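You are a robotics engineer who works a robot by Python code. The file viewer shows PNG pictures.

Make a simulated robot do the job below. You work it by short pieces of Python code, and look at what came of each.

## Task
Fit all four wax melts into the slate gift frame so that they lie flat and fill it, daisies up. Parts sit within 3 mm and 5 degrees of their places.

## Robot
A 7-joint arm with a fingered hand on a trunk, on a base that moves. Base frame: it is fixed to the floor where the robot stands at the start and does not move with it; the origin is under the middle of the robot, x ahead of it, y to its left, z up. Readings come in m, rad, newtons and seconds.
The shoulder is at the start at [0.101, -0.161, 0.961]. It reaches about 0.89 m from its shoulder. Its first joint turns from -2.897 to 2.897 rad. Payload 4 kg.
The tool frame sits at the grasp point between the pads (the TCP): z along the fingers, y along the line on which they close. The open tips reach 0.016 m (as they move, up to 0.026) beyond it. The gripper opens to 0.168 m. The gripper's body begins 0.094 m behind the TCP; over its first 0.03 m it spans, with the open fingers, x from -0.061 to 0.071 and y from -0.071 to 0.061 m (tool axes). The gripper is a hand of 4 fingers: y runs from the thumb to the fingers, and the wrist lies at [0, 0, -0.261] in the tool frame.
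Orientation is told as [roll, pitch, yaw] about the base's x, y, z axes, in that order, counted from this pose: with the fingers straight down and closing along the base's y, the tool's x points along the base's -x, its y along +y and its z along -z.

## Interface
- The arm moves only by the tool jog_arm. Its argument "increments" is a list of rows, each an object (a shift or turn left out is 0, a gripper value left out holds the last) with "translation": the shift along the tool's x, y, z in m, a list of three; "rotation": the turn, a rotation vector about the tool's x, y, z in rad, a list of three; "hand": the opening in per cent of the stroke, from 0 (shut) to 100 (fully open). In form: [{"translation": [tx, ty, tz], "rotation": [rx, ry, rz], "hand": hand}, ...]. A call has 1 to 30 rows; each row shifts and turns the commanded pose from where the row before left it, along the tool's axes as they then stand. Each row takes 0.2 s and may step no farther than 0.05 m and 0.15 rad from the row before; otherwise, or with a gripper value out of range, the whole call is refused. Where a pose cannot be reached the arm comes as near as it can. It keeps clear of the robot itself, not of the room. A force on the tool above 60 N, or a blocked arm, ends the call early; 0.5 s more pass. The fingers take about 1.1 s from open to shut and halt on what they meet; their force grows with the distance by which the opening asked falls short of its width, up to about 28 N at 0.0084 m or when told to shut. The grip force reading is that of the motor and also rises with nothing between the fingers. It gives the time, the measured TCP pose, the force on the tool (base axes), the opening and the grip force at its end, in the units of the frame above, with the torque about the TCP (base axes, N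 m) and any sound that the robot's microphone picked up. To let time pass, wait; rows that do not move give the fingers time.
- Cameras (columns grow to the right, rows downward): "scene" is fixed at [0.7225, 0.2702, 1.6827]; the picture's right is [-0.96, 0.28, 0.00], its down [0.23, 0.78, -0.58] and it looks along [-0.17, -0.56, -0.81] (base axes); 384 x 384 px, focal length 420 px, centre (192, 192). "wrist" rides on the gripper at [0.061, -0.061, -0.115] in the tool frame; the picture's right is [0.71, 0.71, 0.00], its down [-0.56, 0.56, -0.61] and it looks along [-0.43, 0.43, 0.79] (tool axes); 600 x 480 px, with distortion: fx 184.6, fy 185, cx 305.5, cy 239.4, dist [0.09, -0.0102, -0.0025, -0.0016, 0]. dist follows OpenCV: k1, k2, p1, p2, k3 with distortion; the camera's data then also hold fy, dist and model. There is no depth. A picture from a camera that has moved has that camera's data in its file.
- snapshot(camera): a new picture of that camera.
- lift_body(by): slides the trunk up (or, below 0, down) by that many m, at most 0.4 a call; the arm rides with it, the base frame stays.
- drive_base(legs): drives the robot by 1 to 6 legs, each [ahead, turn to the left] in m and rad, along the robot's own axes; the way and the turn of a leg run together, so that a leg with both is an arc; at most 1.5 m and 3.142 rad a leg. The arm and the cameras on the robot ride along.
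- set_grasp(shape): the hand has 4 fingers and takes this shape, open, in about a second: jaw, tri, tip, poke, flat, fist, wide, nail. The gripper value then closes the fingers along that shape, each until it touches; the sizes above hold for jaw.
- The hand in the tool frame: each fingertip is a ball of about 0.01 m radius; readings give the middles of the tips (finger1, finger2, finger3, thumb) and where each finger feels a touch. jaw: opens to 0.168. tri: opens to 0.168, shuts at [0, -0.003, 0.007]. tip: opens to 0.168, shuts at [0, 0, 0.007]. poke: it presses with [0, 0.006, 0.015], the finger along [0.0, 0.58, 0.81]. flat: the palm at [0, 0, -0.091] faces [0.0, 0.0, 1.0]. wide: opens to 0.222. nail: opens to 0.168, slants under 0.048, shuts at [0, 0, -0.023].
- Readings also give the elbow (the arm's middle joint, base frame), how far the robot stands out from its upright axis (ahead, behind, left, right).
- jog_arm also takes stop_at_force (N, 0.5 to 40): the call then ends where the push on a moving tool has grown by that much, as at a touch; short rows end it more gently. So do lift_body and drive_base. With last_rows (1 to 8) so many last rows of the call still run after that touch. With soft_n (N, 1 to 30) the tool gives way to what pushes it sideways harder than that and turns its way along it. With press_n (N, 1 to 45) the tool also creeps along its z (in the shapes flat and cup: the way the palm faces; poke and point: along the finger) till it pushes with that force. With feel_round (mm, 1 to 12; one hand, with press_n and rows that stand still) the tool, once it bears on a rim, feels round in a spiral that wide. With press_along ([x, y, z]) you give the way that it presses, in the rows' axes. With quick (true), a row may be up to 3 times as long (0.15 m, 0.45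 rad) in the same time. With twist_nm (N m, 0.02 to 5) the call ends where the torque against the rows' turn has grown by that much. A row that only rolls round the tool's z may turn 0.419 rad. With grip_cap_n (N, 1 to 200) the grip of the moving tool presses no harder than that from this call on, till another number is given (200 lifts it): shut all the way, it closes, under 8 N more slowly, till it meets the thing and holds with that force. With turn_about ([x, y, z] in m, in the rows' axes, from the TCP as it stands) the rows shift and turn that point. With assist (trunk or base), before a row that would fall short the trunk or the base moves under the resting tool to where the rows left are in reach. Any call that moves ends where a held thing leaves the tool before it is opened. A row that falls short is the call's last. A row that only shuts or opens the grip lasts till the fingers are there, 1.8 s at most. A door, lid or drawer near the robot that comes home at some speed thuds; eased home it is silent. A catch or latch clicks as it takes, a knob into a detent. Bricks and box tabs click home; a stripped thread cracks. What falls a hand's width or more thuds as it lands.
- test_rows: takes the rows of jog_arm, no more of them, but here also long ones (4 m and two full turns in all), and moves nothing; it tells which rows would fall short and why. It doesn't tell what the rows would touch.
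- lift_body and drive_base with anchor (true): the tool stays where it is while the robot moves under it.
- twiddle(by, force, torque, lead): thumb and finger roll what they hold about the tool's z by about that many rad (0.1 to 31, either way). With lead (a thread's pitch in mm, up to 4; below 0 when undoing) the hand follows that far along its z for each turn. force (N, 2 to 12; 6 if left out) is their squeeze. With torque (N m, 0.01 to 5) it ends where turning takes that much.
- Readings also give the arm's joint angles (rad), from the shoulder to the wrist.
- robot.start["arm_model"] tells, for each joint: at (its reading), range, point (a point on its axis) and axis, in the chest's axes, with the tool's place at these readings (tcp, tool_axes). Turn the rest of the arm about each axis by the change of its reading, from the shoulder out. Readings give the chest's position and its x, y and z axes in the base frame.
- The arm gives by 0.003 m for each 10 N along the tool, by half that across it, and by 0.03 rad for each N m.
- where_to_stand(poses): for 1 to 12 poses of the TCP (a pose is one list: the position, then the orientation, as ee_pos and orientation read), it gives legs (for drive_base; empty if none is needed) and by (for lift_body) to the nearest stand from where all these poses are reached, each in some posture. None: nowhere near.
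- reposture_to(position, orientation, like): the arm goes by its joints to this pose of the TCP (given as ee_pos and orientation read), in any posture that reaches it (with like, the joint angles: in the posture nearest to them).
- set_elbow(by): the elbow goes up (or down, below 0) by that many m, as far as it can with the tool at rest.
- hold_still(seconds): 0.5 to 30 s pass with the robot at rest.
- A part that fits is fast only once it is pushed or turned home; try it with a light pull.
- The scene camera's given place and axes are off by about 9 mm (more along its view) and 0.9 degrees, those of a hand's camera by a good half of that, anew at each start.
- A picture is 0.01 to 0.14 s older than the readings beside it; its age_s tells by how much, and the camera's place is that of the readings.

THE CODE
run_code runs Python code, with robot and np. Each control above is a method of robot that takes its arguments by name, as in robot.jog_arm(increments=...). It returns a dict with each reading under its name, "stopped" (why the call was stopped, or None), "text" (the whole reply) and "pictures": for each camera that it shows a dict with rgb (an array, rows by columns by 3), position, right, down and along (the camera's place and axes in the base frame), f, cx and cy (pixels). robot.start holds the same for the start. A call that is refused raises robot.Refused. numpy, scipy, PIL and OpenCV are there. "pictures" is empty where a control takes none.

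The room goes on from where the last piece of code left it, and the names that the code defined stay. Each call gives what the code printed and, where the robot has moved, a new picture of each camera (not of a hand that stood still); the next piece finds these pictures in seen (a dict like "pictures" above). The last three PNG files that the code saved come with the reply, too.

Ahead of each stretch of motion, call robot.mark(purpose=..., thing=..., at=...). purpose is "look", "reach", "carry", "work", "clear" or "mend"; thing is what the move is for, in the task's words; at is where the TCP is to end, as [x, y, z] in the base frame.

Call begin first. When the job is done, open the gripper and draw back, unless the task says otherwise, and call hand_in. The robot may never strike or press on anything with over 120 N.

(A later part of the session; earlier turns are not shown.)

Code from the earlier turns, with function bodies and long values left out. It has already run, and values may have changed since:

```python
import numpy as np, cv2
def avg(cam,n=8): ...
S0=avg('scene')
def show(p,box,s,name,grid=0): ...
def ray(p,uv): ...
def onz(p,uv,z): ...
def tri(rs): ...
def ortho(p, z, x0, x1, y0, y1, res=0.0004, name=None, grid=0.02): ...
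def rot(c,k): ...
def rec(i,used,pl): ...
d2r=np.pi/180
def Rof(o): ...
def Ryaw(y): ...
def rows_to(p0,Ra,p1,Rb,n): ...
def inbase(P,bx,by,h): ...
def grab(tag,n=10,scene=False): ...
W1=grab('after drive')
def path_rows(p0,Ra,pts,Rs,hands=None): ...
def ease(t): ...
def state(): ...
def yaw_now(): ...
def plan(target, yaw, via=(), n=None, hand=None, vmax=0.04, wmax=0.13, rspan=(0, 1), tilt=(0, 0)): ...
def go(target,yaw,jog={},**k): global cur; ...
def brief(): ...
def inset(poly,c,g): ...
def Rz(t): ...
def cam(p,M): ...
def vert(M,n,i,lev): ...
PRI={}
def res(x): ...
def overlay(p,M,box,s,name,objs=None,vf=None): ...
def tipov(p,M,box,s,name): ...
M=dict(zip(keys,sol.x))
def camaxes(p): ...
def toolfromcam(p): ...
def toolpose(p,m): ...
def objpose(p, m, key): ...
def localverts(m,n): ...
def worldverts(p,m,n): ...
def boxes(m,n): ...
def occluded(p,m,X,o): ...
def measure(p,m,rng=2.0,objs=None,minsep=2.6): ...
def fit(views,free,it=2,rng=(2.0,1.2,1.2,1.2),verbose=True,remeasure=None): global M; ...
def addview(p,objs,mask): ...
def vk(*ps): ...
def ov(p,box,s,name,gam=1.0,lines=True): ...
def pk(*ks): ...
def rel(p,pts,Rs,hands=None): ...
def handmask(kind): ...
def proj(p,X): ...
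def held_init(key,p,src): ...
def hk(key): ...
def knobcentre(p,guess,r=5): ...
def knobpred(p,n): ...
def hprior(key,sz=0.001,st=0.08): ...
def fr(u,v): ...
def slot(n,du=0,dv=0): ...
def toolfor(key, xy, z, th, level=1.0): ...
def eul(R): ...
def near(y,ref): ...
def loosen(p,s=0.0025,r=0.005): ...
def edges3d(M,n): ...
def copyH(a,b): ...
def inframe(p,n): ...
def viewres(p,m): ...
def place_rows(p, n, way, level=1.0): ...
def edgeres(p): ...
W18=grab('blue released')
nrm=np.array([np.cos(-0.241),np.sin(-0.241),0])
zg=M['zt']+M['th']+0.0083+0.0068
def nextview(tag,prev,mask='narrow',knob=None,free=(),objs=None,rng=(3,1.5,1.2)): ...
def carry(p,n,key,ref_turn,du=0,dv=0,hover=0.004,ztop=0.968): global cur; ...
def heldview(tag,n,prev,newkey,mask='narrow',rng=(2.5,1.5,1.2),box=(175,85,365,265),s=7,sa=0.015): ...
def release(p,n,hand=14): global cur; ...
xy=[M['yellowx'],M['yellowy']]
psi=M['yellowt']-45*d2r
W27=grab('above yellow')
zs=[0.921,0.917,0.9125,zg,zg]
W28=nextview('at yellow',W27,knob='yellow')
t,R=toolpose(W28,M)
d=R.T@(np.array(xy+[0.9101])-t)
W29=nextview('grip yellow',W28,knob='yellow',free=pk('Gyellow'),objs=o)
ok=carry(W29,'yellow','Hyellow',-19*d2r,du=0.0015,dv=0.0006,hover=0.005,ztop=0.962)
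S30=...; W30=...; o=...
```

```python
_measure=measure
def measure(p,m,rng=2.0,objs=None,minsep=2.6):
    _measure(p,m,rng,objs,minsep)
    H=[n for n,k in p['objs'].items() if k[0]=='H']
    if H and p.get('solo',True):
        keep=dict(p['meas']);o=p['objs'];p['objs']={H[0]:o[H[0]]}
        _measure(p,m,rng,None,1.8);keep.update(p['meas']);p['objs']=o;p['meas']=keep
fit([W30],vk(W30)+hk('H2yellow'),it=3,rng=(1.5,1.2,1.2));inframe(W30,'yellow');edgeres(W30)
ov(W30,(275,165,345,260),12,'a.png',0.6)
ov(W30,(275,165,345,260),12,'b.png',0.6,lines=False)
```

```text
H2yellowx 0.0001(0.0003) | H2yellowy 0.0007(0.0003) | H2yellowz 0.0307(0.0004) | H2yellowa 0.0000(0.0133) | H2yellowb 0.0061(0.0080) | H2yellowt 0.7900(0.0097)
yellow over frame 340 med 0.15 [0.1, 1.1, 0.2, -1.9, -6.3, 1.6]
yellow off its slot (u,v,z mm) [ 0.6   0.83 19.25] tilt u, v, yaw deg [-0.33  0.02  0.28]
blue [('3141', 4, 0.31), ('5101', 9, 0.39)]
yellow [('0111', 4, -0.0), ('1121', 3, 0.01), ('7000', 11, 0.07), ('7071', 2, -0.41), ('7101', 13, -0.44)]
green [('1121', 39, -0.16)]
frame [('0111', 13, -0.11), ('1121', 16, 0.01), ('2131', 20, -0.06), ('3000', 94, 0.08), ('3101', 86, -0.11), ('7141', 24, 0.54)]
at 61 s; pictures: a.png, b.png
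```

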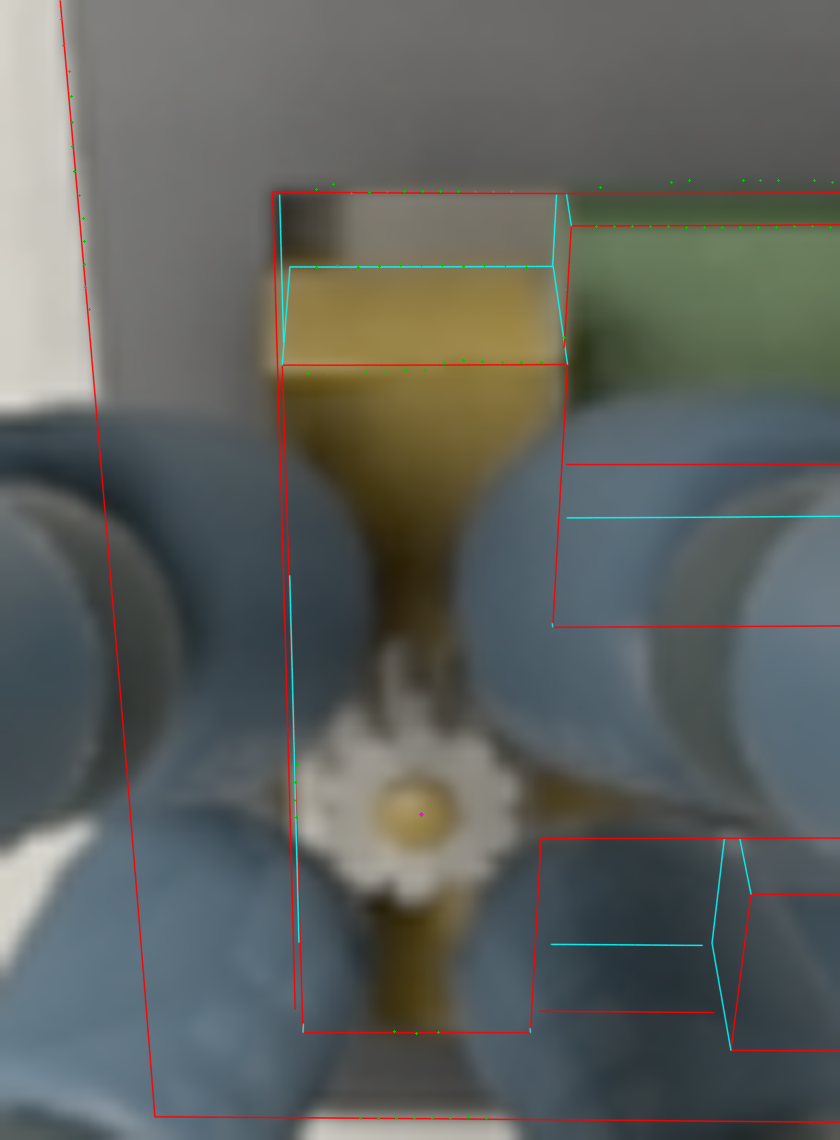

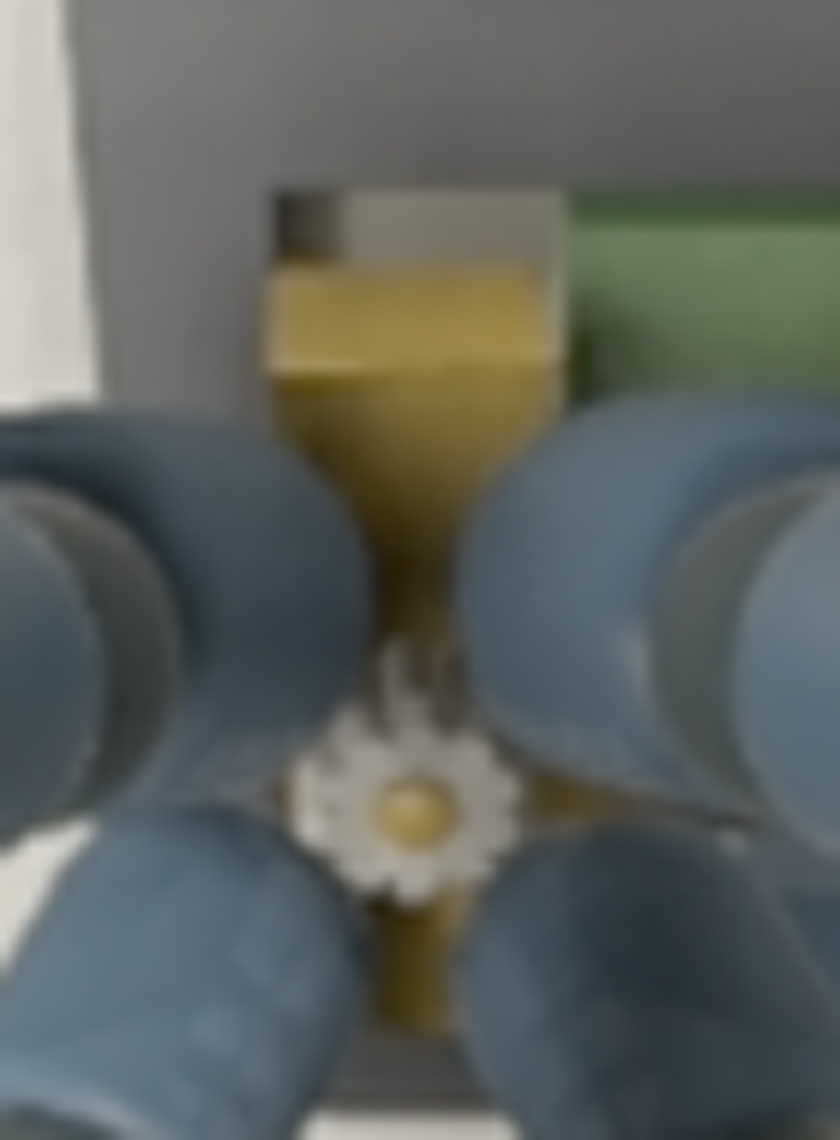

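```python
I=W30['rgb'];Yl=I@[.299,.587,.114];Cb=I[...,0]-I[...,2]
np.set_printoptions(linewidth=200,suppress=True)
for nm,A in (('Y',Yl),('R-B',Cb)):
    print(nm,'cols',list(range(293,302)),list(range(316,325)))
    for r in (183,188,190,192,194,196): print(r,A[r,293:302].round(0),A[r,316:325].round(0))
print(W30['knobs'],knobpred(W30,'yellow'),knobcentre(W29,knobpred(W29,'yellow')),knobpred(W29,'yellow'))
V=worldverts(W30,M,'yellow');print(proj(cam(W30,M),V[[0,7]].reshape(-1,3)))
```

```text
Y cols [293, 294, 295, 296, 297, 298, 299, 300, 301] [316, 317, 318, 319, 320, 321, 322, 323, 324]
183 [63. 62. 60. 59. 41. 18. 19. 25. 30.] [67. 66. 66. 66. 67. 68. 55. 45. 44.]
188 [58. 56. 54. 54. 64. 75. 77. 76. 74.] [76. 75. 73. 69. 71. 78. 59. 53. 53.]
190 [56. 54. 51. 52. 66. 78. 80. 79. 79.] [81. 81. 81. 80. 82. 81. 50. 36. 38.]
192 [54. 52. 48. 51. 70. 84. 83. 83. 84.] [88. 89. 89. 89. 87. 79. 40. 24. 26.]
194 [53. 50. 47. 50. 72. 90. 90. 89. 89.] [92. 92. 92. 94. 92. 74. 32. 16. 20.]
196 [53. 50. 47. 46. 46. 47. 48. 49. 50.] [73. 72. 70. 67. 65. 56. 26. 16. 19.]
R-B cols [293, 294, 295, 296, 297, 298, 299, 300, 301] [316, 317, 318, 319, 320, 321, 322, 323, 324]
183 [2. 2. 2. 2. 2. 4. 7. 8. 9.] [15. 15. 15. 15. 15. 14. 11.  9.  8.]
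188 [ 2.  2.  4. 12. 27. 44. 56. 59. 58.] [63. 62. 57. 46. 31. 21. 14. 11. 10.]
190 [ 2.  2.  5. 15. 34. 54. 66. 71. 71.] [76. 75. 70. 59. 42. 26. 15. 10.  9.]
192 [ 2.  2.  6. 17. 36. 56. 68. 73. 74.] [82. 82. 79. 70. 53. 32. 17. 10.  8.]
194 [ 2.  3.  7. 18. 38. 58. 70. 75. 77.] [81. 81. 79. 73. 57. 35. 18. 10.  7.]
196 [ 2.  2.  5. 12. 26. 41. 50. 54. 56.] [70. 68. 66. 60. 47. 30. 15.  8.  6.]
{'yellow': array([309.56162746, 232.44966609])} [309.67943887 232.39277319] [308.99682463 232.494707  ] [308.91608504 232.14559821]
[[298.66365732 186.74579646]
 [298.02209255 194.92789677]
 [320.60044475 186.69898825]
 [321.79811169 194.88161552]]
at 61 s; pictures: none, as the robot has not moved
```

```python
W30['pts']=[('yellow',0,0,np.array([297.2,186.75])),('yellow',0,1,np.array([296.9,195.1])),('yellow',7,0,np.array([319.6,186.7])),('yellow',7,1,np.array([320.9,194.9]))]
W30['knobs']={'yellow':np.array([308.7,232.4])}
M['H2yellowx']-=0.0006;M['H2yellowy']-=0.0006
fit([W30],vk(W30)+hk('H2yellow'),it=3,rng=(1.5,1.2,1.2));inframe(W30,'yellow')
robot.mark(purpose='carry',thing='yellow wax melt',at=list(slot('yellow')[0])+[0.920])
rows=place_rows(W30,'yellow',[(.0013,.0006,.018,.8),(.0015,.0006,.016,1),(.0015,.0006,.013,1),(.0015,.0006,.010,1),(.0015,.0006,.007,1),(.0015,.0006,.0045,1)])
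cur=robot.jog_arm(increments=rows,stop_at_force=3);brief()
def heldview(tag,n,prev,newkey,mask='narrow',rng=(2.5,1.5,1.2),box=(175,85,365,265),s=7,sa=0.015,knob=True):
    p=grab(tag);o=dict(prev['objs']);old=o[n];copyH(old,newkey);o[n]=newkey;addview(p,o,mask);loosen(p)
    for k,v in zip('xyzabt',(0.001,0.001,0.0005,sa,sa,0.015)): PRI[newkey+k]=(M[old+k],v)
    for k in range(6): M['v%d_%d'%(p['id'],k)]=M['v%d_%d'%(prev['id'],k)]
    if knob: p['knobs']={n:knobcentre(p,knobpred(p,n))}
    fit([p],vk(p)+hk(newkey),it=len(rng),rng=rng);inframe(p,n);ov(p,box,s,'a.png',0.6);return p
W31=heldview('yellow in frame','yellow',W30,'H3yellow',box=(260,140,460,290),knob=False)
```

```text
H2yellowx -0.0003(0.0003) | H2yellowy 0.0002(0.0003) | H2yellowz 0.0306(0.0004) | H2yellowa -0.0027(0.0105) | H2yellowb 0.0104(0.0066) | H2yellowt 0.7977(0.0079)
yellow over frame 348 med 0.15 [0.1, 1.1, 0.2, -1.9, -6.3, 1.6]
yellow off its slot (u,v,z mm) [ 0.54  0.19 19.27] tilt u, v, yaw deg [-0.49  0.27  0.72]
{'stopped': None, 'time': 62.4, 'ee_pos': [0.7246, -0.1727, 0.9232], 'orientation': [0.007, 0.0, -1.372], 'wrist_force': [-0.2, 0.0, -0.4], 'wrist_torque': [0.01, 0.02, -0.02], 'finger_gap': 0.0168, 'finger_force': 3.7, 'fingertips': [[0.0189, -0.0003, 0.0074], [-0.0001, 0.0187, 0.0074], [-0.0166, 0.0, 0.0072], [0.0002, -0.0176, 0.0063]], 'joint angles': [0.586, -0.787, 0.269, 1.784, -0.003, 1.082, -0.234]}
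['touch: [[0.0189, -0.0051, 0.0184], [-0.0043, 0.018, 0.0178], [-0.0168, 0.0048, 0.0172], [0.0057, -0.0183, 0.0175]]', "joints allow a turn about the tool's z of: [3.491, -2.793]"]
H3yellowx 0.0002(0.0003) | H3yellowy 0.0003(0.0003) | H3yellowz 0.0305(0.0004) | H3yellowa -0.0054(0.0142) | H3yellowb 0.0046(0.0087) | H3yellowt 0.8096(0.0090)
yellow in frame 376 med 0.14 [-0.4, 0.8, 0.2, -2.1, -3.9, 0.9]
yellow off its slot (u,v,z mm) [1.74 0.89 4.9 ] tilt u, v, yaw deg [ 0.08 -0.33  0.83]
at 62 s; pictures: scene, wrist, a.png
```

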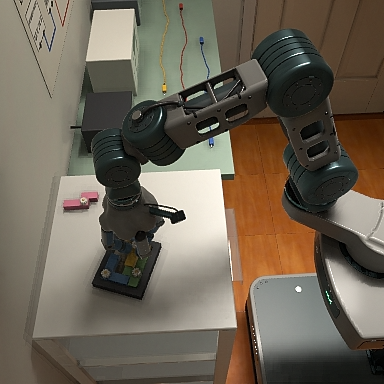

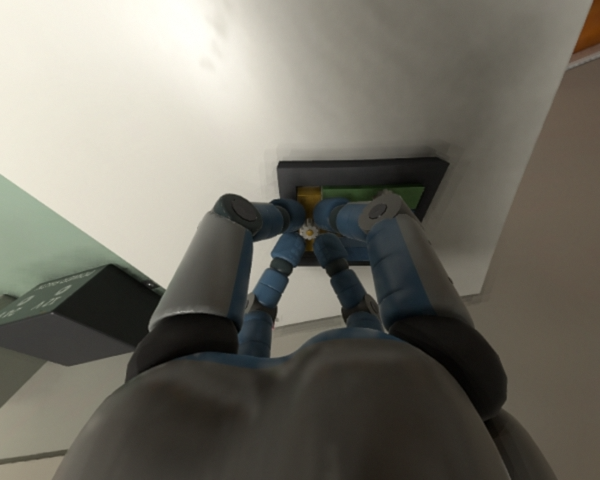

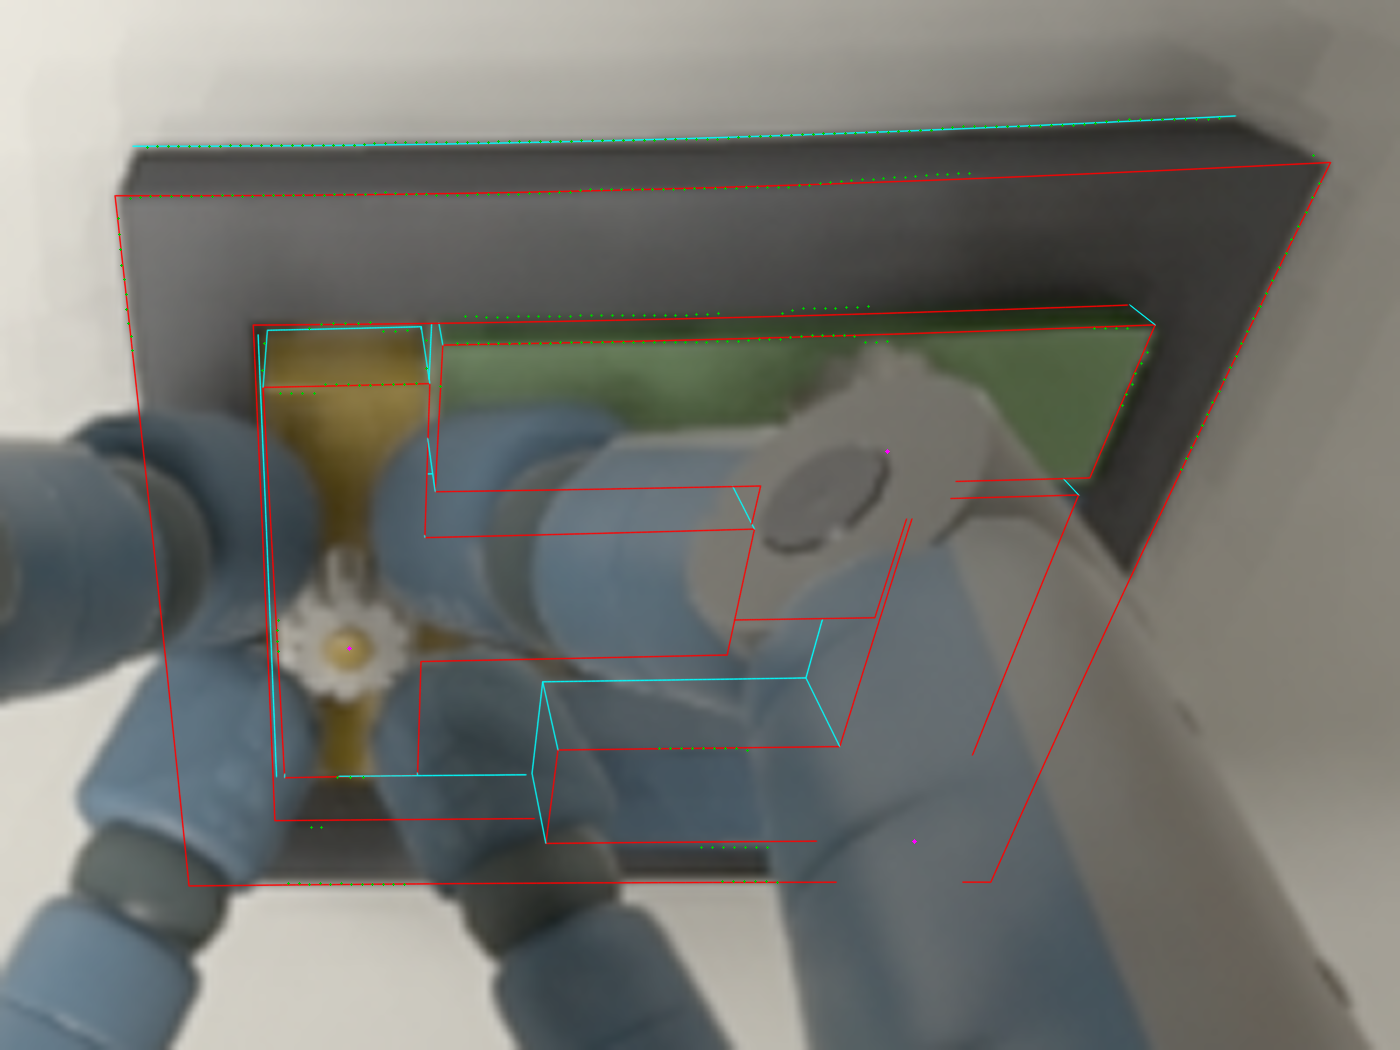

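```python
for s in 'xyzabt': M['H3yellow'+s]=0.7*M['H2yellow'+s]+0.3*M['H3yellow'+s]
inframe(W31,'yellow')
rows=place_rows(W31,'yellow',[(.0005,-.0003,.004,.6),(-.0007,-.001,.0032,1),(-.0012,-.0013,.0022,1)])
cur=robot.jog_arm(increments=rows);brief()
W32=heldview('yellow set','yellow',W31,'H4yellow',box=(260,140,460,290),knob=False)
```

```text
yellow off its slot (u,v,z mm) [1.91 0.6  4.8 ] tilt u, v, yaw deg [ 0.19 -0.1   0.36]
{'stopped': None, 'time': 63.5, 'ee_pos': [0.7217, -0.1723, 0.9221], 'orientation': [0.011, 0.0, -1.381], 'wrist_force': [1.4, 0.6, 4.3], 'wrist_torque': [0.11, -0.01, 0.04], 'finger_gap': 0.0175, 'finger_force': 4.9, 'fingertips': [[0.0178, 0.0004, 0.007], [-0.0001, 0.0187, 0.0074], [-0.0173, 0.0004, 0.0059], [0.0002, -0.0176, 0.0063]], 'joint angles': [0.592, -0.792, 0.26, 1.801, -0.009, 1.07, -0.222]}
['touch: [[0.0191, -0.0036, 0.0179], [-0.0039, 0.0188, 0.0175], [-0.0175, 0.005, 0.0163], [0.0051, -0.0179, 0.0177]]', "joints allow a turn about the tool's z of: [3.491, -2.793]"]
H4yellowx 0.0002(0.0003) | H4yellowy 0.0004(0.0003) | H4yellowz 0.0304(0.0005) | H4yellowa -0.0058(0.0145) | H4yellowb -0.0018(0.0087) | H4yellowt 0.8027(0.0099)
yellow set 331 med 0.16 [-0.5, 0.8, -0.5, -1.4, -0.8, 0.7]
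yellow off its slot (u,v,z mm) [-1.2   0.09  3.63] tilt u, v, yaw deg [ 0.19 -0.69 -0.06]
at 63 s; pictures: scene, wrist, a.png
```

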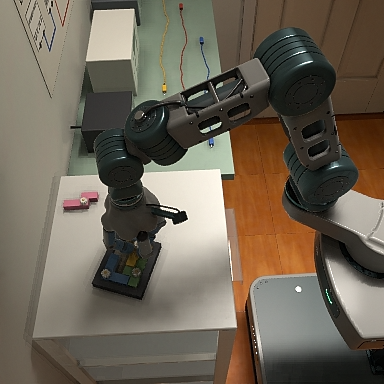

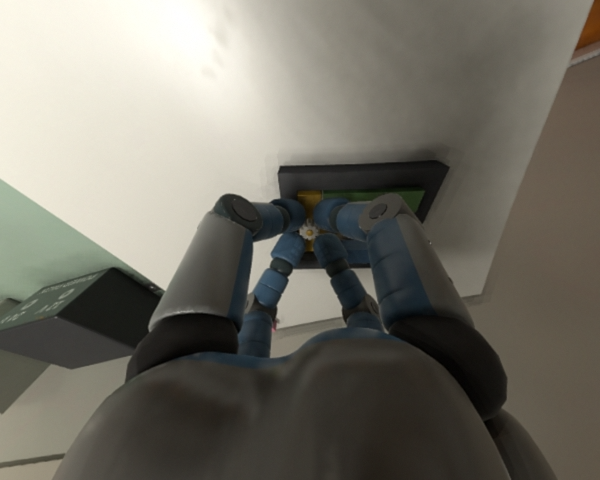

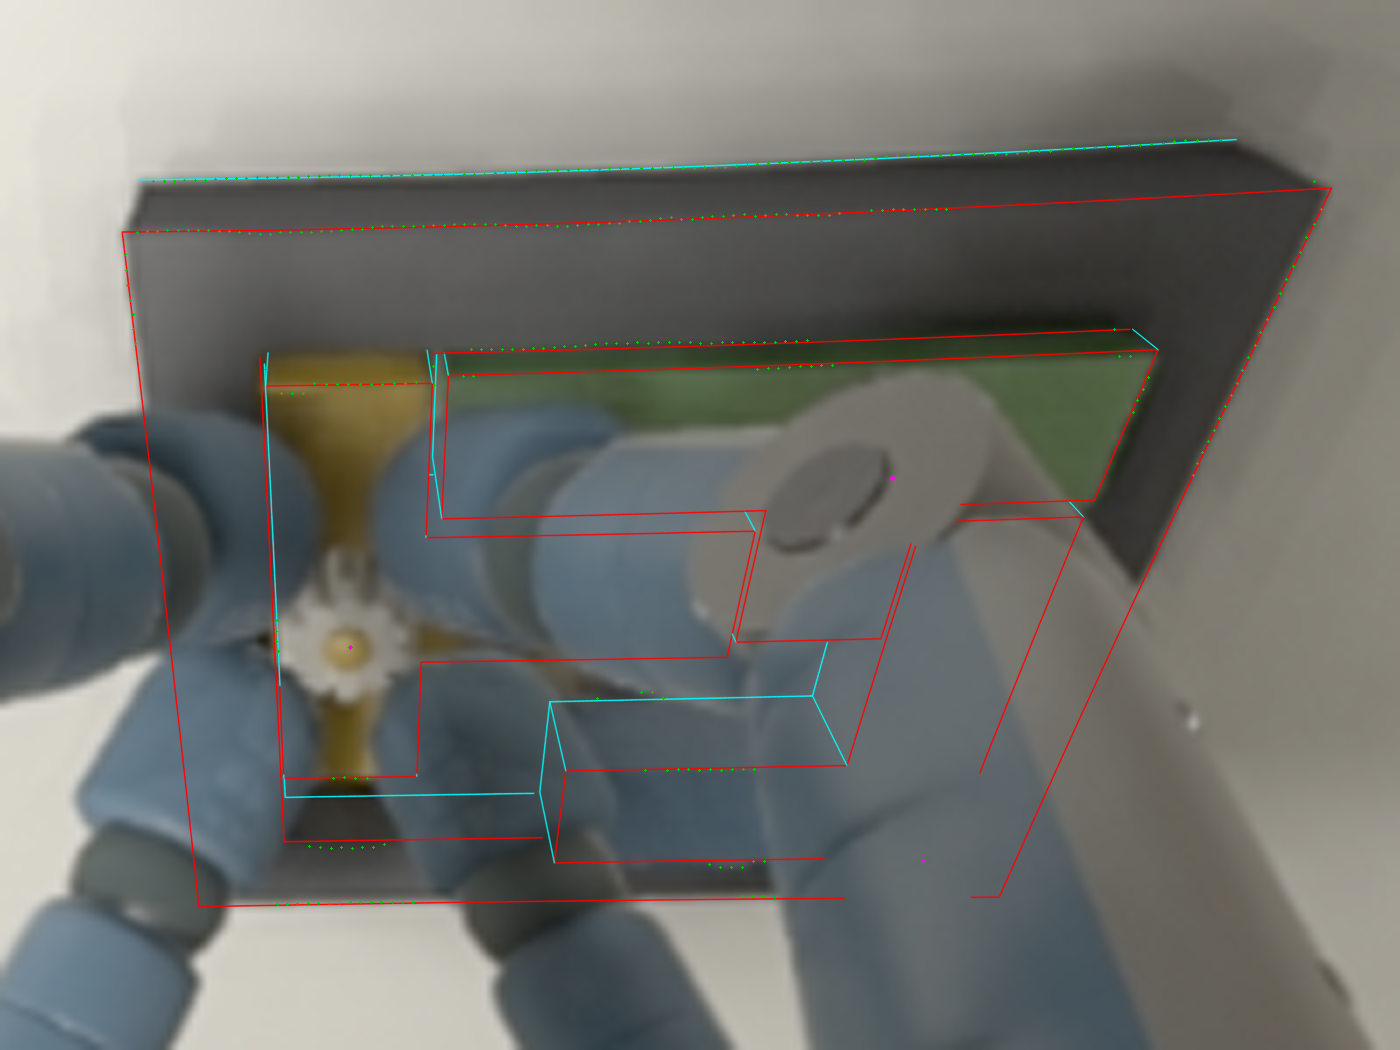

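```python
W33=release(W32,'yellow')
ov(W33,(260,130,460,280),7,'a.png',0.6)
```

```text
{'stopped': None, 'time': 65.6, 'ee_pos': [0.7212, -0.1705, 0.9453], 'orientation': [0.004, 0.0, -1.381], 'wrist_force': [-0.9, 0.4, -0.4], 'wrist_torque': [0.0, -0.01, -0.02], 'finger_gap': 0.0236, 'finger_force': 0.0, 'fingertips': [[0.0202, 0.0003, 0.0067], [0.0005, 0.0209, 0.0069], [-0.0207, 0.0004, 0.0068], [-0.0004, -0.0211, 0.0071]], 'joint angles': [0.578, -0.78, 0.225, 1.759, -0.002, 1.152, -0.229]}
["joints allow a turn about the tool's z of: [3.491, -2.793]"]
Pbluex 0.6828(27.0381) | Pbluey -0.3165(34.7174) | Pbluet -2.3238(4.4232) | Pyellowx 0.7232(0.0002) | Pyellowy -0.1707(0.0002) | Pyellowt -0.5703(0.0084) | Pgreenx 0.7484(11.7759) | Pgreeny -0.0981(17.8684) | Pgreent 2.5539(0.0319)
yellow released 305 med 0.13 [-0.1, 1.5, -0.6, 0.8, -0.8, 0.0]
tool [ 0.7213 -0.1699  0.9453] [ 0.0069 -0.0024 -1.3805]
blue off its slot (u,v,z mm) [   7.07 -220.6     0.  ] tilt u, v, yaw deg [  0.     0.   -10.07]
yellow off its slot (u,v,z mm) [-0.7  -0.54  0.  ] tilt u, v, yaw deg [0.   0.   0.39]
green off its slot (u,v,z mm) [-0.3  17.14  0.  ] tilt u, v, yaw deg [ 0.   0.  -0.6]
at 66 s; pictures: scene, wrist, a.png
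```

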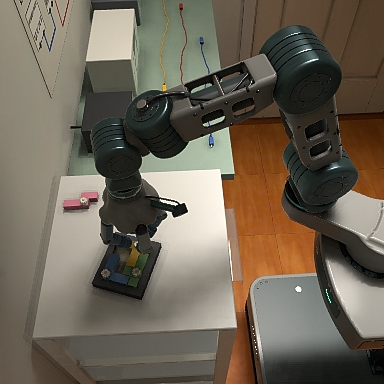

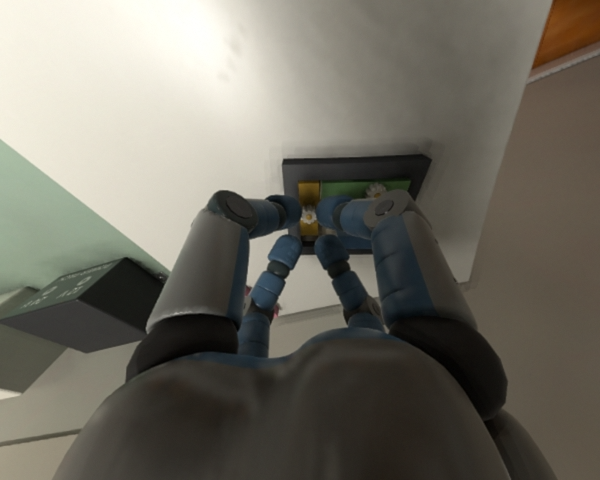

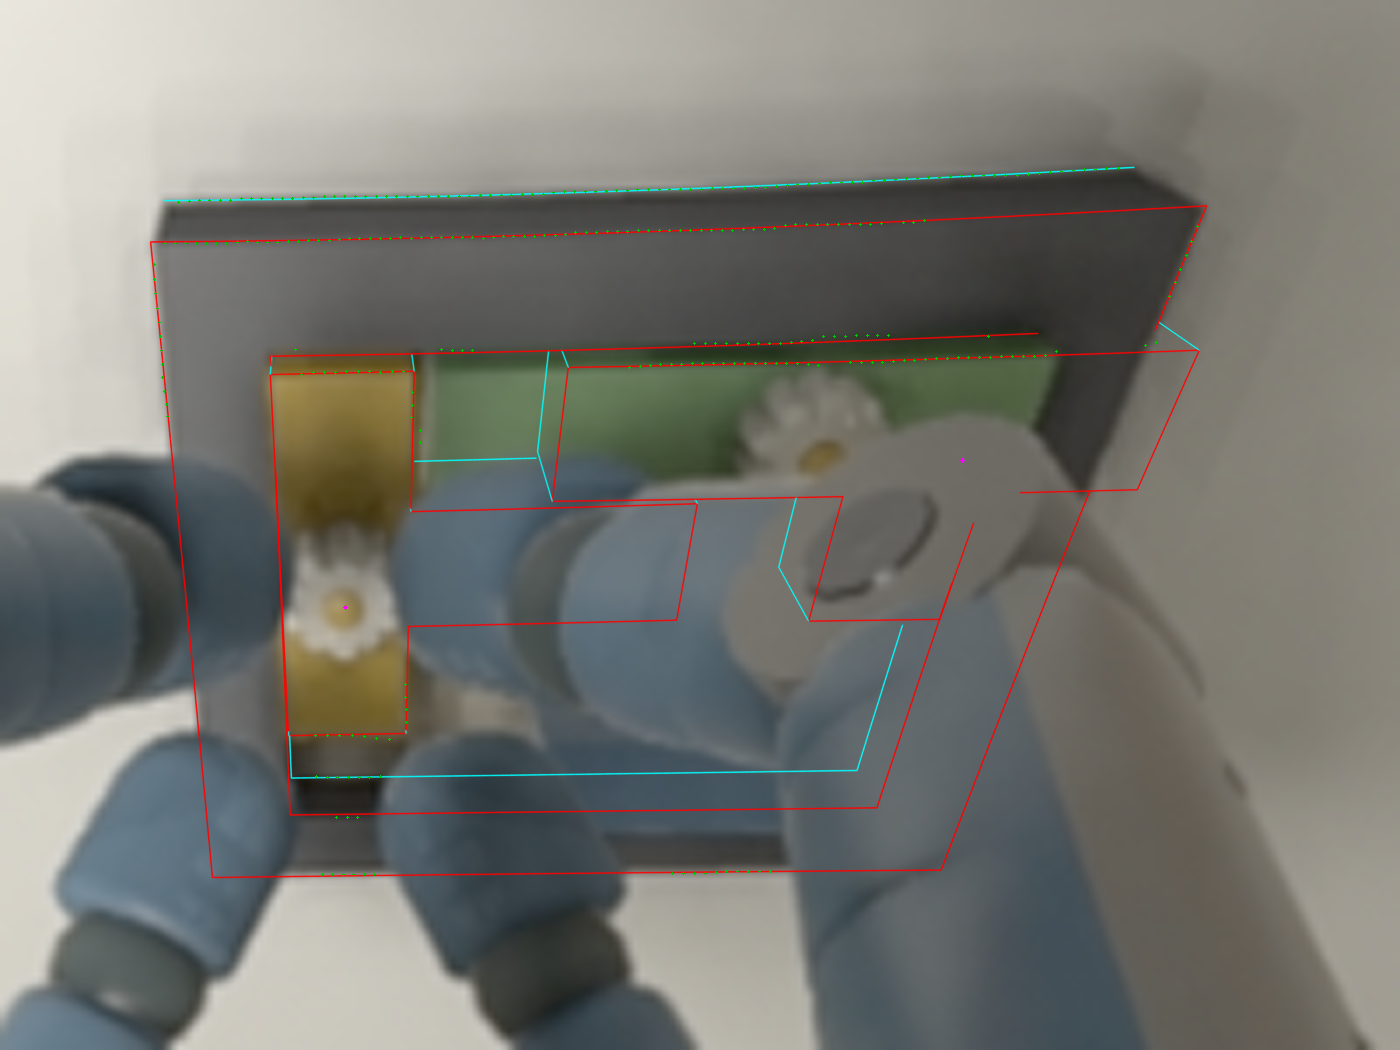

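```python
def setP(n,du,dv,deg,s=0.0006):
    xy,th=slot(n,du,dv);k='P'+n;M[k+'x'],M[k+'y'],M[k+'t']=float(xy[0]),float(xy[1]),float(th+deg*d2r)
    for c,v in zip('xyt',(s,s,0.01)): PRI[k+c]=(M[k+c],v)
setP('blue',.0005,.001,.2);setP('green',-.0008,.001,.1);setP('yellow',-.0007,-.0006,.3)
W33['knobs']['green']=knobcentre(W33,knobpred(W33,'green'),4)
fit([W33],vk(W33)+pk('Pblue','Pgreen','Pyellow'),it=2,rng=(1.5,1.2))
for n in ('blue','green','yellow'): inframe(W33,n)
q=cam(W27,M);t,R=toolpose(W27,M)
def intool(uv,ax,val):
    o,d=ray(q,uv);o=R.T@(o-t);d=R.T@d;return (o+d*(val-o[ax])/d[ax]).round(4)
print('far knuckles',intool((256,311),1,0),intool((364,308),0,0))
for hw in (0.011,0.013): print('near discs',intool((235,207),0,hw),intool((384,208),1,-hw),'outer rim',intool((216,196),0,hw),intool((402,192),1,-hw))
qs=cam(S30,M);t30=toolpose(W30,M)[0]
for uv,z in (((99.7,236.5),0.99),((101,244),0.985),((97.8,214),1.045)): print(((onz(qs,uv,z)-t30)[:2]).round(3),((onz(qs,uv,z)-t30)@nrm).round(3))
pxy=(np.array([M['pinkx'],M['pinky'],0])+Rz(M['pinkt'])@[0.0265,0,0]);print(pxy,pxy@nrm)
print(robot.test_rows(increments=plan([pxy[0],pxy[1],0.91],M['pinkt']-45*d2r))['text'])
```

```text
Pbluex 0.7985(0.0004) | Pbluey -0.1275(0.0005) | Pbluet 4.1395(0.0092) | Pgreenx 0.7393(0.0002) | Pgreeny -0.1119(0.0002) | Pgreent 2.5594(0.0030) | Pyellowx 0.7233(0.0002) | Pyellowy -0.1708(0.0002) | Pyellowt -0.5703(0.0061)
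yellow released 340 med 0.11 [-0.1, 1.5, -0.6, 0.1, -0.5, -0.0]
blue off its slot (u,v,z mm) [0.92 1.   0.  ] tilt u, v, yaw deg [0.   0.   0.25]
green off its slot (u,v,z mm) [-0.43  0.67  0.  ] tilt u, v, yaw deg [ 0.    0.   -0.29]
yellow off its slot (u,v,z mm) [-0.66 -0.58  0.  ] tilt u, v, yaw deg [0.  0.  0.4]
far knuckles [-0.0546  0.     -0.0395] [-0.      0.0593 -0.0347]
near discs [ 0.011  -0.0573 -0.044 ] [ 0.0557 -0.011  -0.0424] outer rim [ 0.011  -0.0652 -0.0456] [ 0.0646 -0.011  -0.0404]
near discs [ 0.013  -0.0576 -0.047 ] [ 0.0559 -0.013  -0.0453] outer rim [ 0.013  -0.0651 -0.0485] [ 0.0644 -0.013  -0.0433]
[0.063 0.008] 0.059
[0.064 0.022] 0.057
[ 0.054 -0.004] 0.053
[ 0.84146759 -0.32864869  0.        ] 0.8955888451560244
every row is in reach
fingertips at the last pose, as now bent (base frame): [[0.831, -0.311, 0.905], [0.86, -0.319, 0.904], [0.852, -0.347, 0.904], [0.824, -0.34, 0.904]]
at 66 s; pictures: scene, wrist
```

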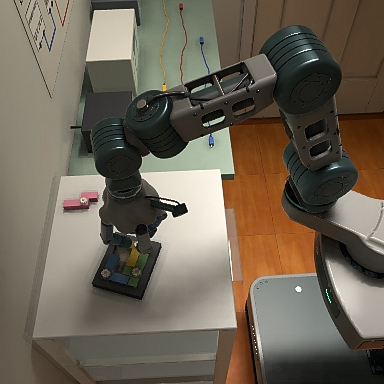

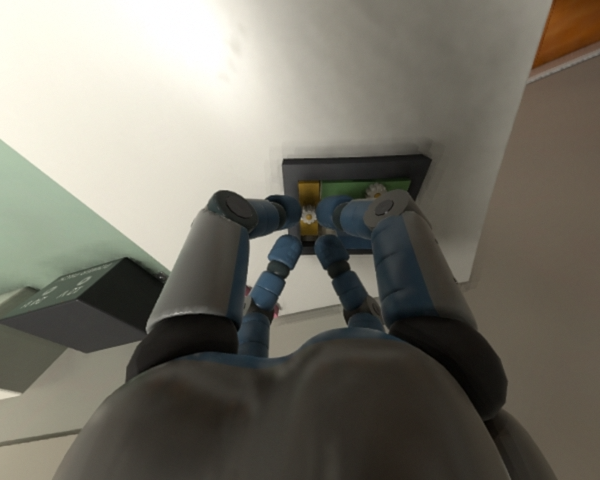

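```python
X,e=tri([ray(cam(S0,M),(51,97.5)),ray(cam(W1,M),(51.5,278.5))]);print('poster corner',X,e,X@nrm)
q=cam(W18,M)
for a,b in (((430,118.7),(430,123.7)),((520,81.5),(520,87)),((596,51),(596,57))):
    o,d=ray(q,a);Xa=o+d*(0.945-o@nrm)/(d@nrm);print('h',Xa[2].round(3),'wall',(onz(q,b,Xa[2])@nrm).round(3))
show(W1,(0,240,100,330),8,'a.png',10);show(S0,(20,60,100,180),7,'b.png',10)
```

```text
poster corner [ 0.83596561 -0.58261407  0.98902247] [np.float64(0.0001517467421976133), np.float64(0.00015174674219768205)] 0.950860769806205
h 0.09 wall 0.963
h 0.092 wall 0.963
h 0.104 wall 0.963
at 66 s; pictures: a.png, b.png
```

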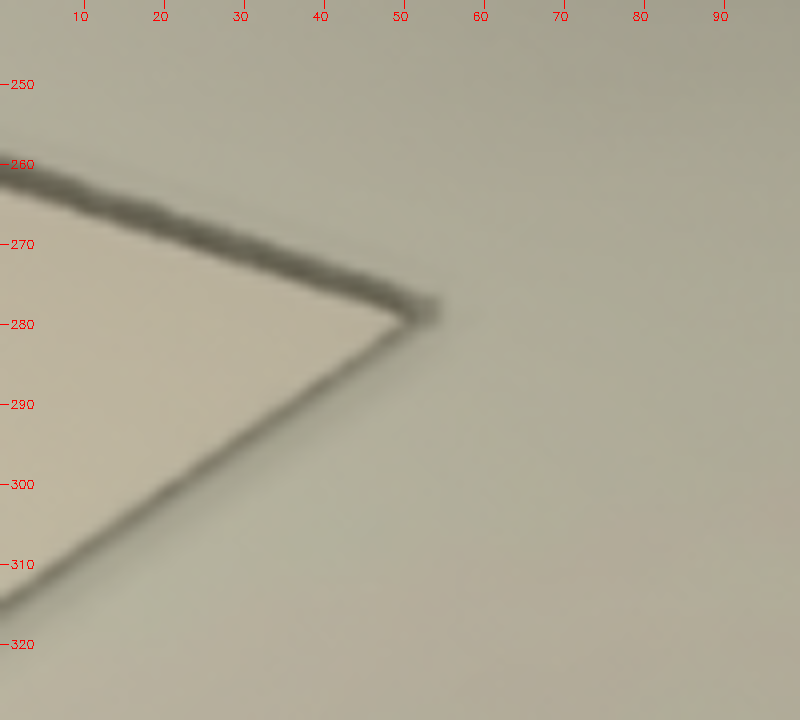

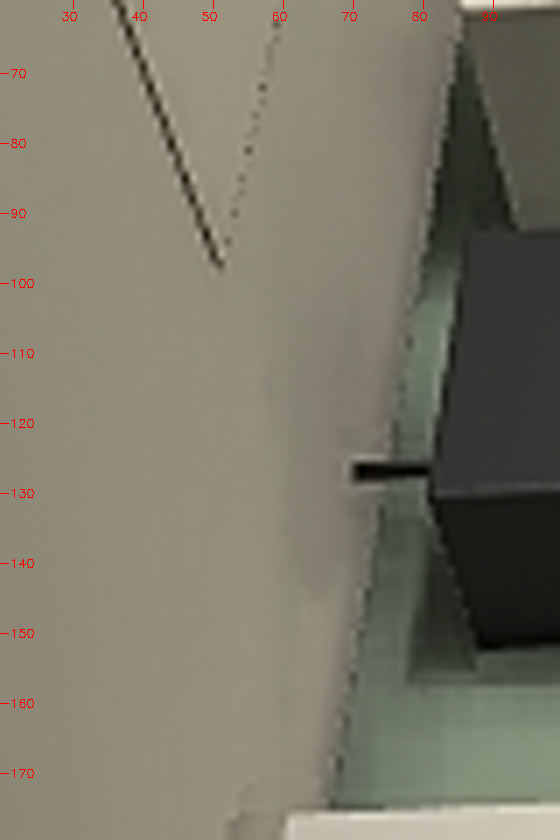

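```python
pxy=(np.array([M['pinkx'],M['pinky'],0])+Rz(M['pinkt'])@[0.0273,0,0]);xy=[float(pxy[0]),float(pxy[1])];psi=M['pinkt']-45*d2r
robot.mark(purpose='reach',thing='pink wax melt',at=xy+[0.910])
p0,_=state();tg=pxy-0.010*nrm+[0,0,0.932]
go(tg,psi,via=[[p0[0]+0.015,p0[1]-0.025,0.96],[tg[0]-0.015,tg[1]+0.015,0.96]],hand=12.5,vmax=0.03);
W34=grab('above pink');addview(W34,W33['objs'],'narrow');loosen(W34)
W34['knobs']={'pink':knobcentre(W34,knobpred(W34,'pink'))}
fit([W34],vk(W34),it=4,rng=(4,2.5,1.5,1.2));print(toolpose(W34,M)[0],xy,eul(toolpose(W34,M)[1]),psi)
ov(W34,(200,0,600,400),3,'a.png',0.7)
S34=avg('scene');S34['mask']=np.zeros((384,384),np.uint8);S34['objs']={k:v for k,v in W34['objs'].items() if k!='pink'};ov(S34,(85,222,175,308),10,'c.png',0.8)
p=dict(S34);p['rgb']=(S34['rgb']/255)**0.7*255;show(p,(0,80,140,230),6,'b.png')
```

```text
{'stopped': None, 'time': 68.3, 'ee_pos': [0.8328, -0.3272, 0.9333], 'orientation': [0.0, 0.005, -1.026], 'wrist_force': [-0.1, 1.3, -0.2], 'wrist_torque': [-0.04, 0.02, 0.03], 'finger_gap': 0.0212, 'finger_force': 0.1, 'fingertips': [[0.0199, 0.0001, 0.0059], [0.0002, 0.0198, 0.0061], [-0.0204, 0.0001, 0.0057], [0.0009, -0.02, 0.0069]], 'joint angles': [0.475, -0.34, 0.831, 0.859, -0.023, 1.457, -0.897]}
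["joints allow a turn about the tool's z of: [4.712, -2.793]"]

above pink 497 med 0.15 [0.8, 1.6, -2.5, 0.8, 13.4, 1.0]
[ 0.83332573 -0.32502846  0.93109816] [0.8422444969587828, -0.32883952475769745] [-0.0097841   0.01274636 -1.02530224] -1.0262592157771506
scene noise 0.712026336686383
at 68 s; pictures: scene, wrist, a.png, c.png, b.png
```

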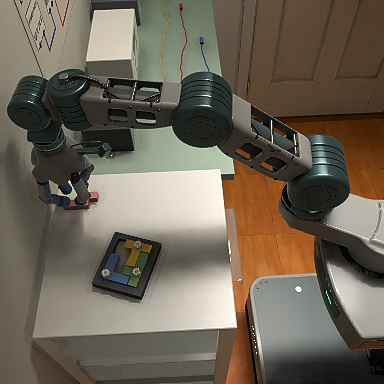

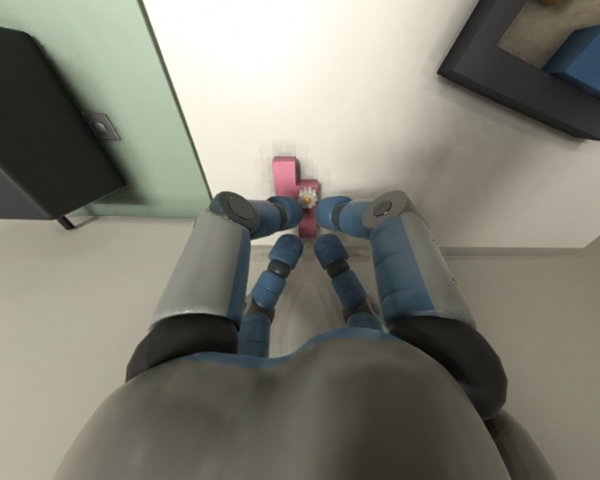

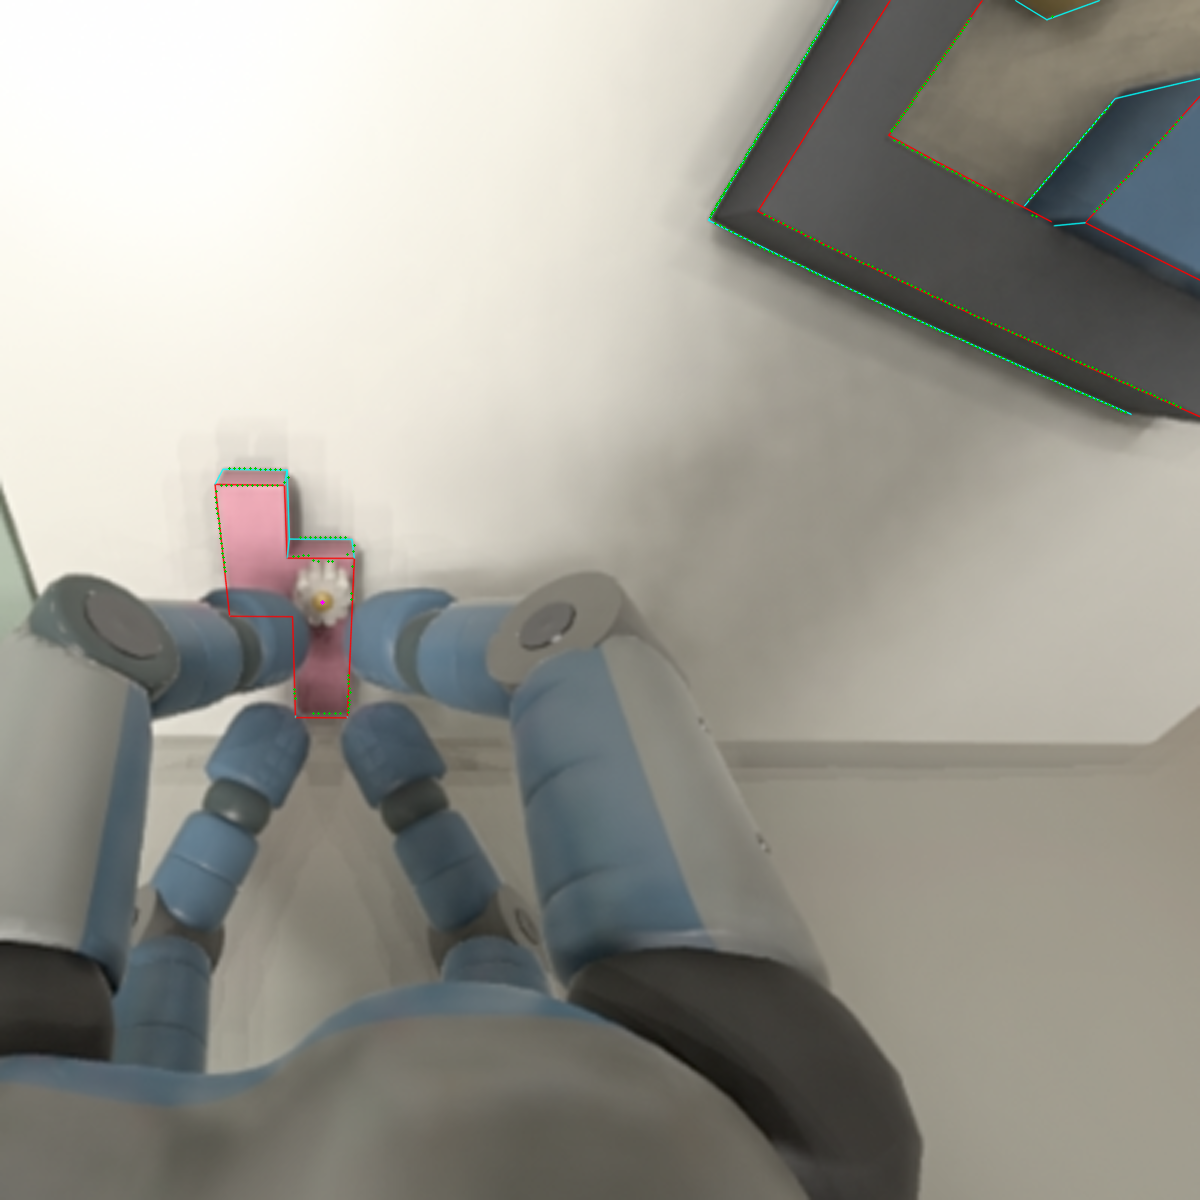

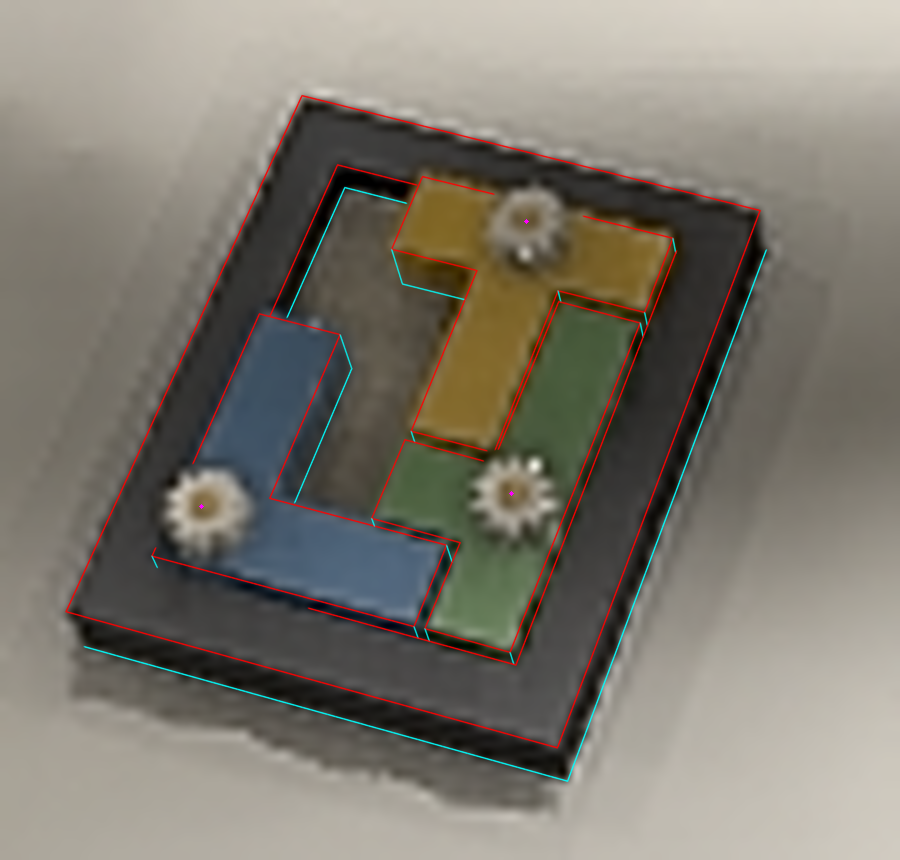

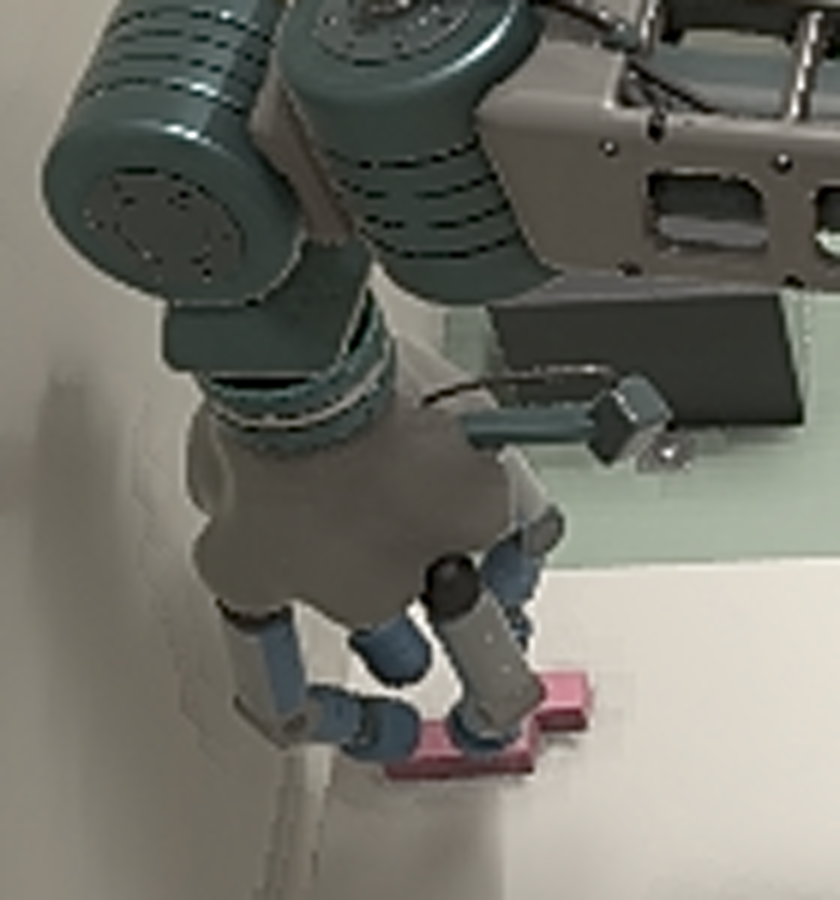

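```python
for s in 'xyt': M['Gpink'+s]=M['pink'+s];PRI['Gpink'+s]=(M['pink'+s],0.002 if s!='t' else 0.02)
W34['objs']['pink']='Gpink';loosen(W34,0.002,0.003)
for k in range(3,6): M['v%d_%d'%(W34['id'],k)]=0
fit([W34],vk(W34)+pk('Gpink','Pblue','Pyellow'),it=4,rng=(3,2,1.5,1.2));edgeres(W34)
t,R=toolpose(W34,M);print(t,eul(R),toolfromcam(W34)[0],eul(toolfromcam(W34)[1]))
for n in ('blue','yellow'): inframe(W34,n)
print('tool in melt axes',Rz(M['Gpinkt']).T@(t-[M['Gpinkx'],M['Gpinky'],M['zt']]))
ov(W34,(250,135,370,270),8,'a.png',0.7)
```

```text
Gpinkx 0.8152(0.0002) | Gpinky -0.3229(0.0002) | Gpinkt -0.2346(0.0035) | Pbluex 0.7982(0.0001) | Pbluey -0.1267(0.0001) | Pbluet 4.1331(0.0037) | Pyellowx 0.7231(0.0002) | Pyellowy -0.1707(0.0006) | Pyellowt -0.5721(0.0099)
above pink 566 med 0.16 [0.3, 0.8, -1.9, 6.1, 7.2, -0.6]
blue [('4041', 13, -0.2), ('4050', 29, 0.01), ('4151', 29, -0.07), ('5051', 5, 0.1), ('5101', 21, 0.04)]
yellow [('2021', 1, -0.02)]
pink [('0111', 17, -0.09), ('2131', 4, 0.22), ('3141', 6, -0.65), ('4151', 15, -0.24), ('5051', 2, -0.53), ('5060', 10, 0.06), ('5161', 8, 0.61), ('6070', 2, 0.19), ('7000', 11, 0.05), ('7101', 12, -0.44)]
frame [('0010', 78, 0.08), ('1020', 99, 0.17), ('1121', 101, -0.28), ('4151', 43, -0.13), ('5161', 58, 0.18)]
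[ 0.83279467 -0.32579835  0.93169481] [-0.00180572  0.01408012 -1.0268855 ] [ 0.83249235 -0.32659312  0.93356288] [ 0.00124561  0.00515942 -1.02622484]
blue off its slot (u,v,z mm) [0.18 1.5  0.  ] tilt u, v, yaw deg [ 0.    0.   -0.12]
yellow off its slot (u,v,z mm) [-0.77 -0.65  0.  ] tilt u, v, yaw deg [0.   0.   0.29]
tool in melt axes [0.0177805  0.00124884 0.05181969]
at 68 s; pictures: a.png
```

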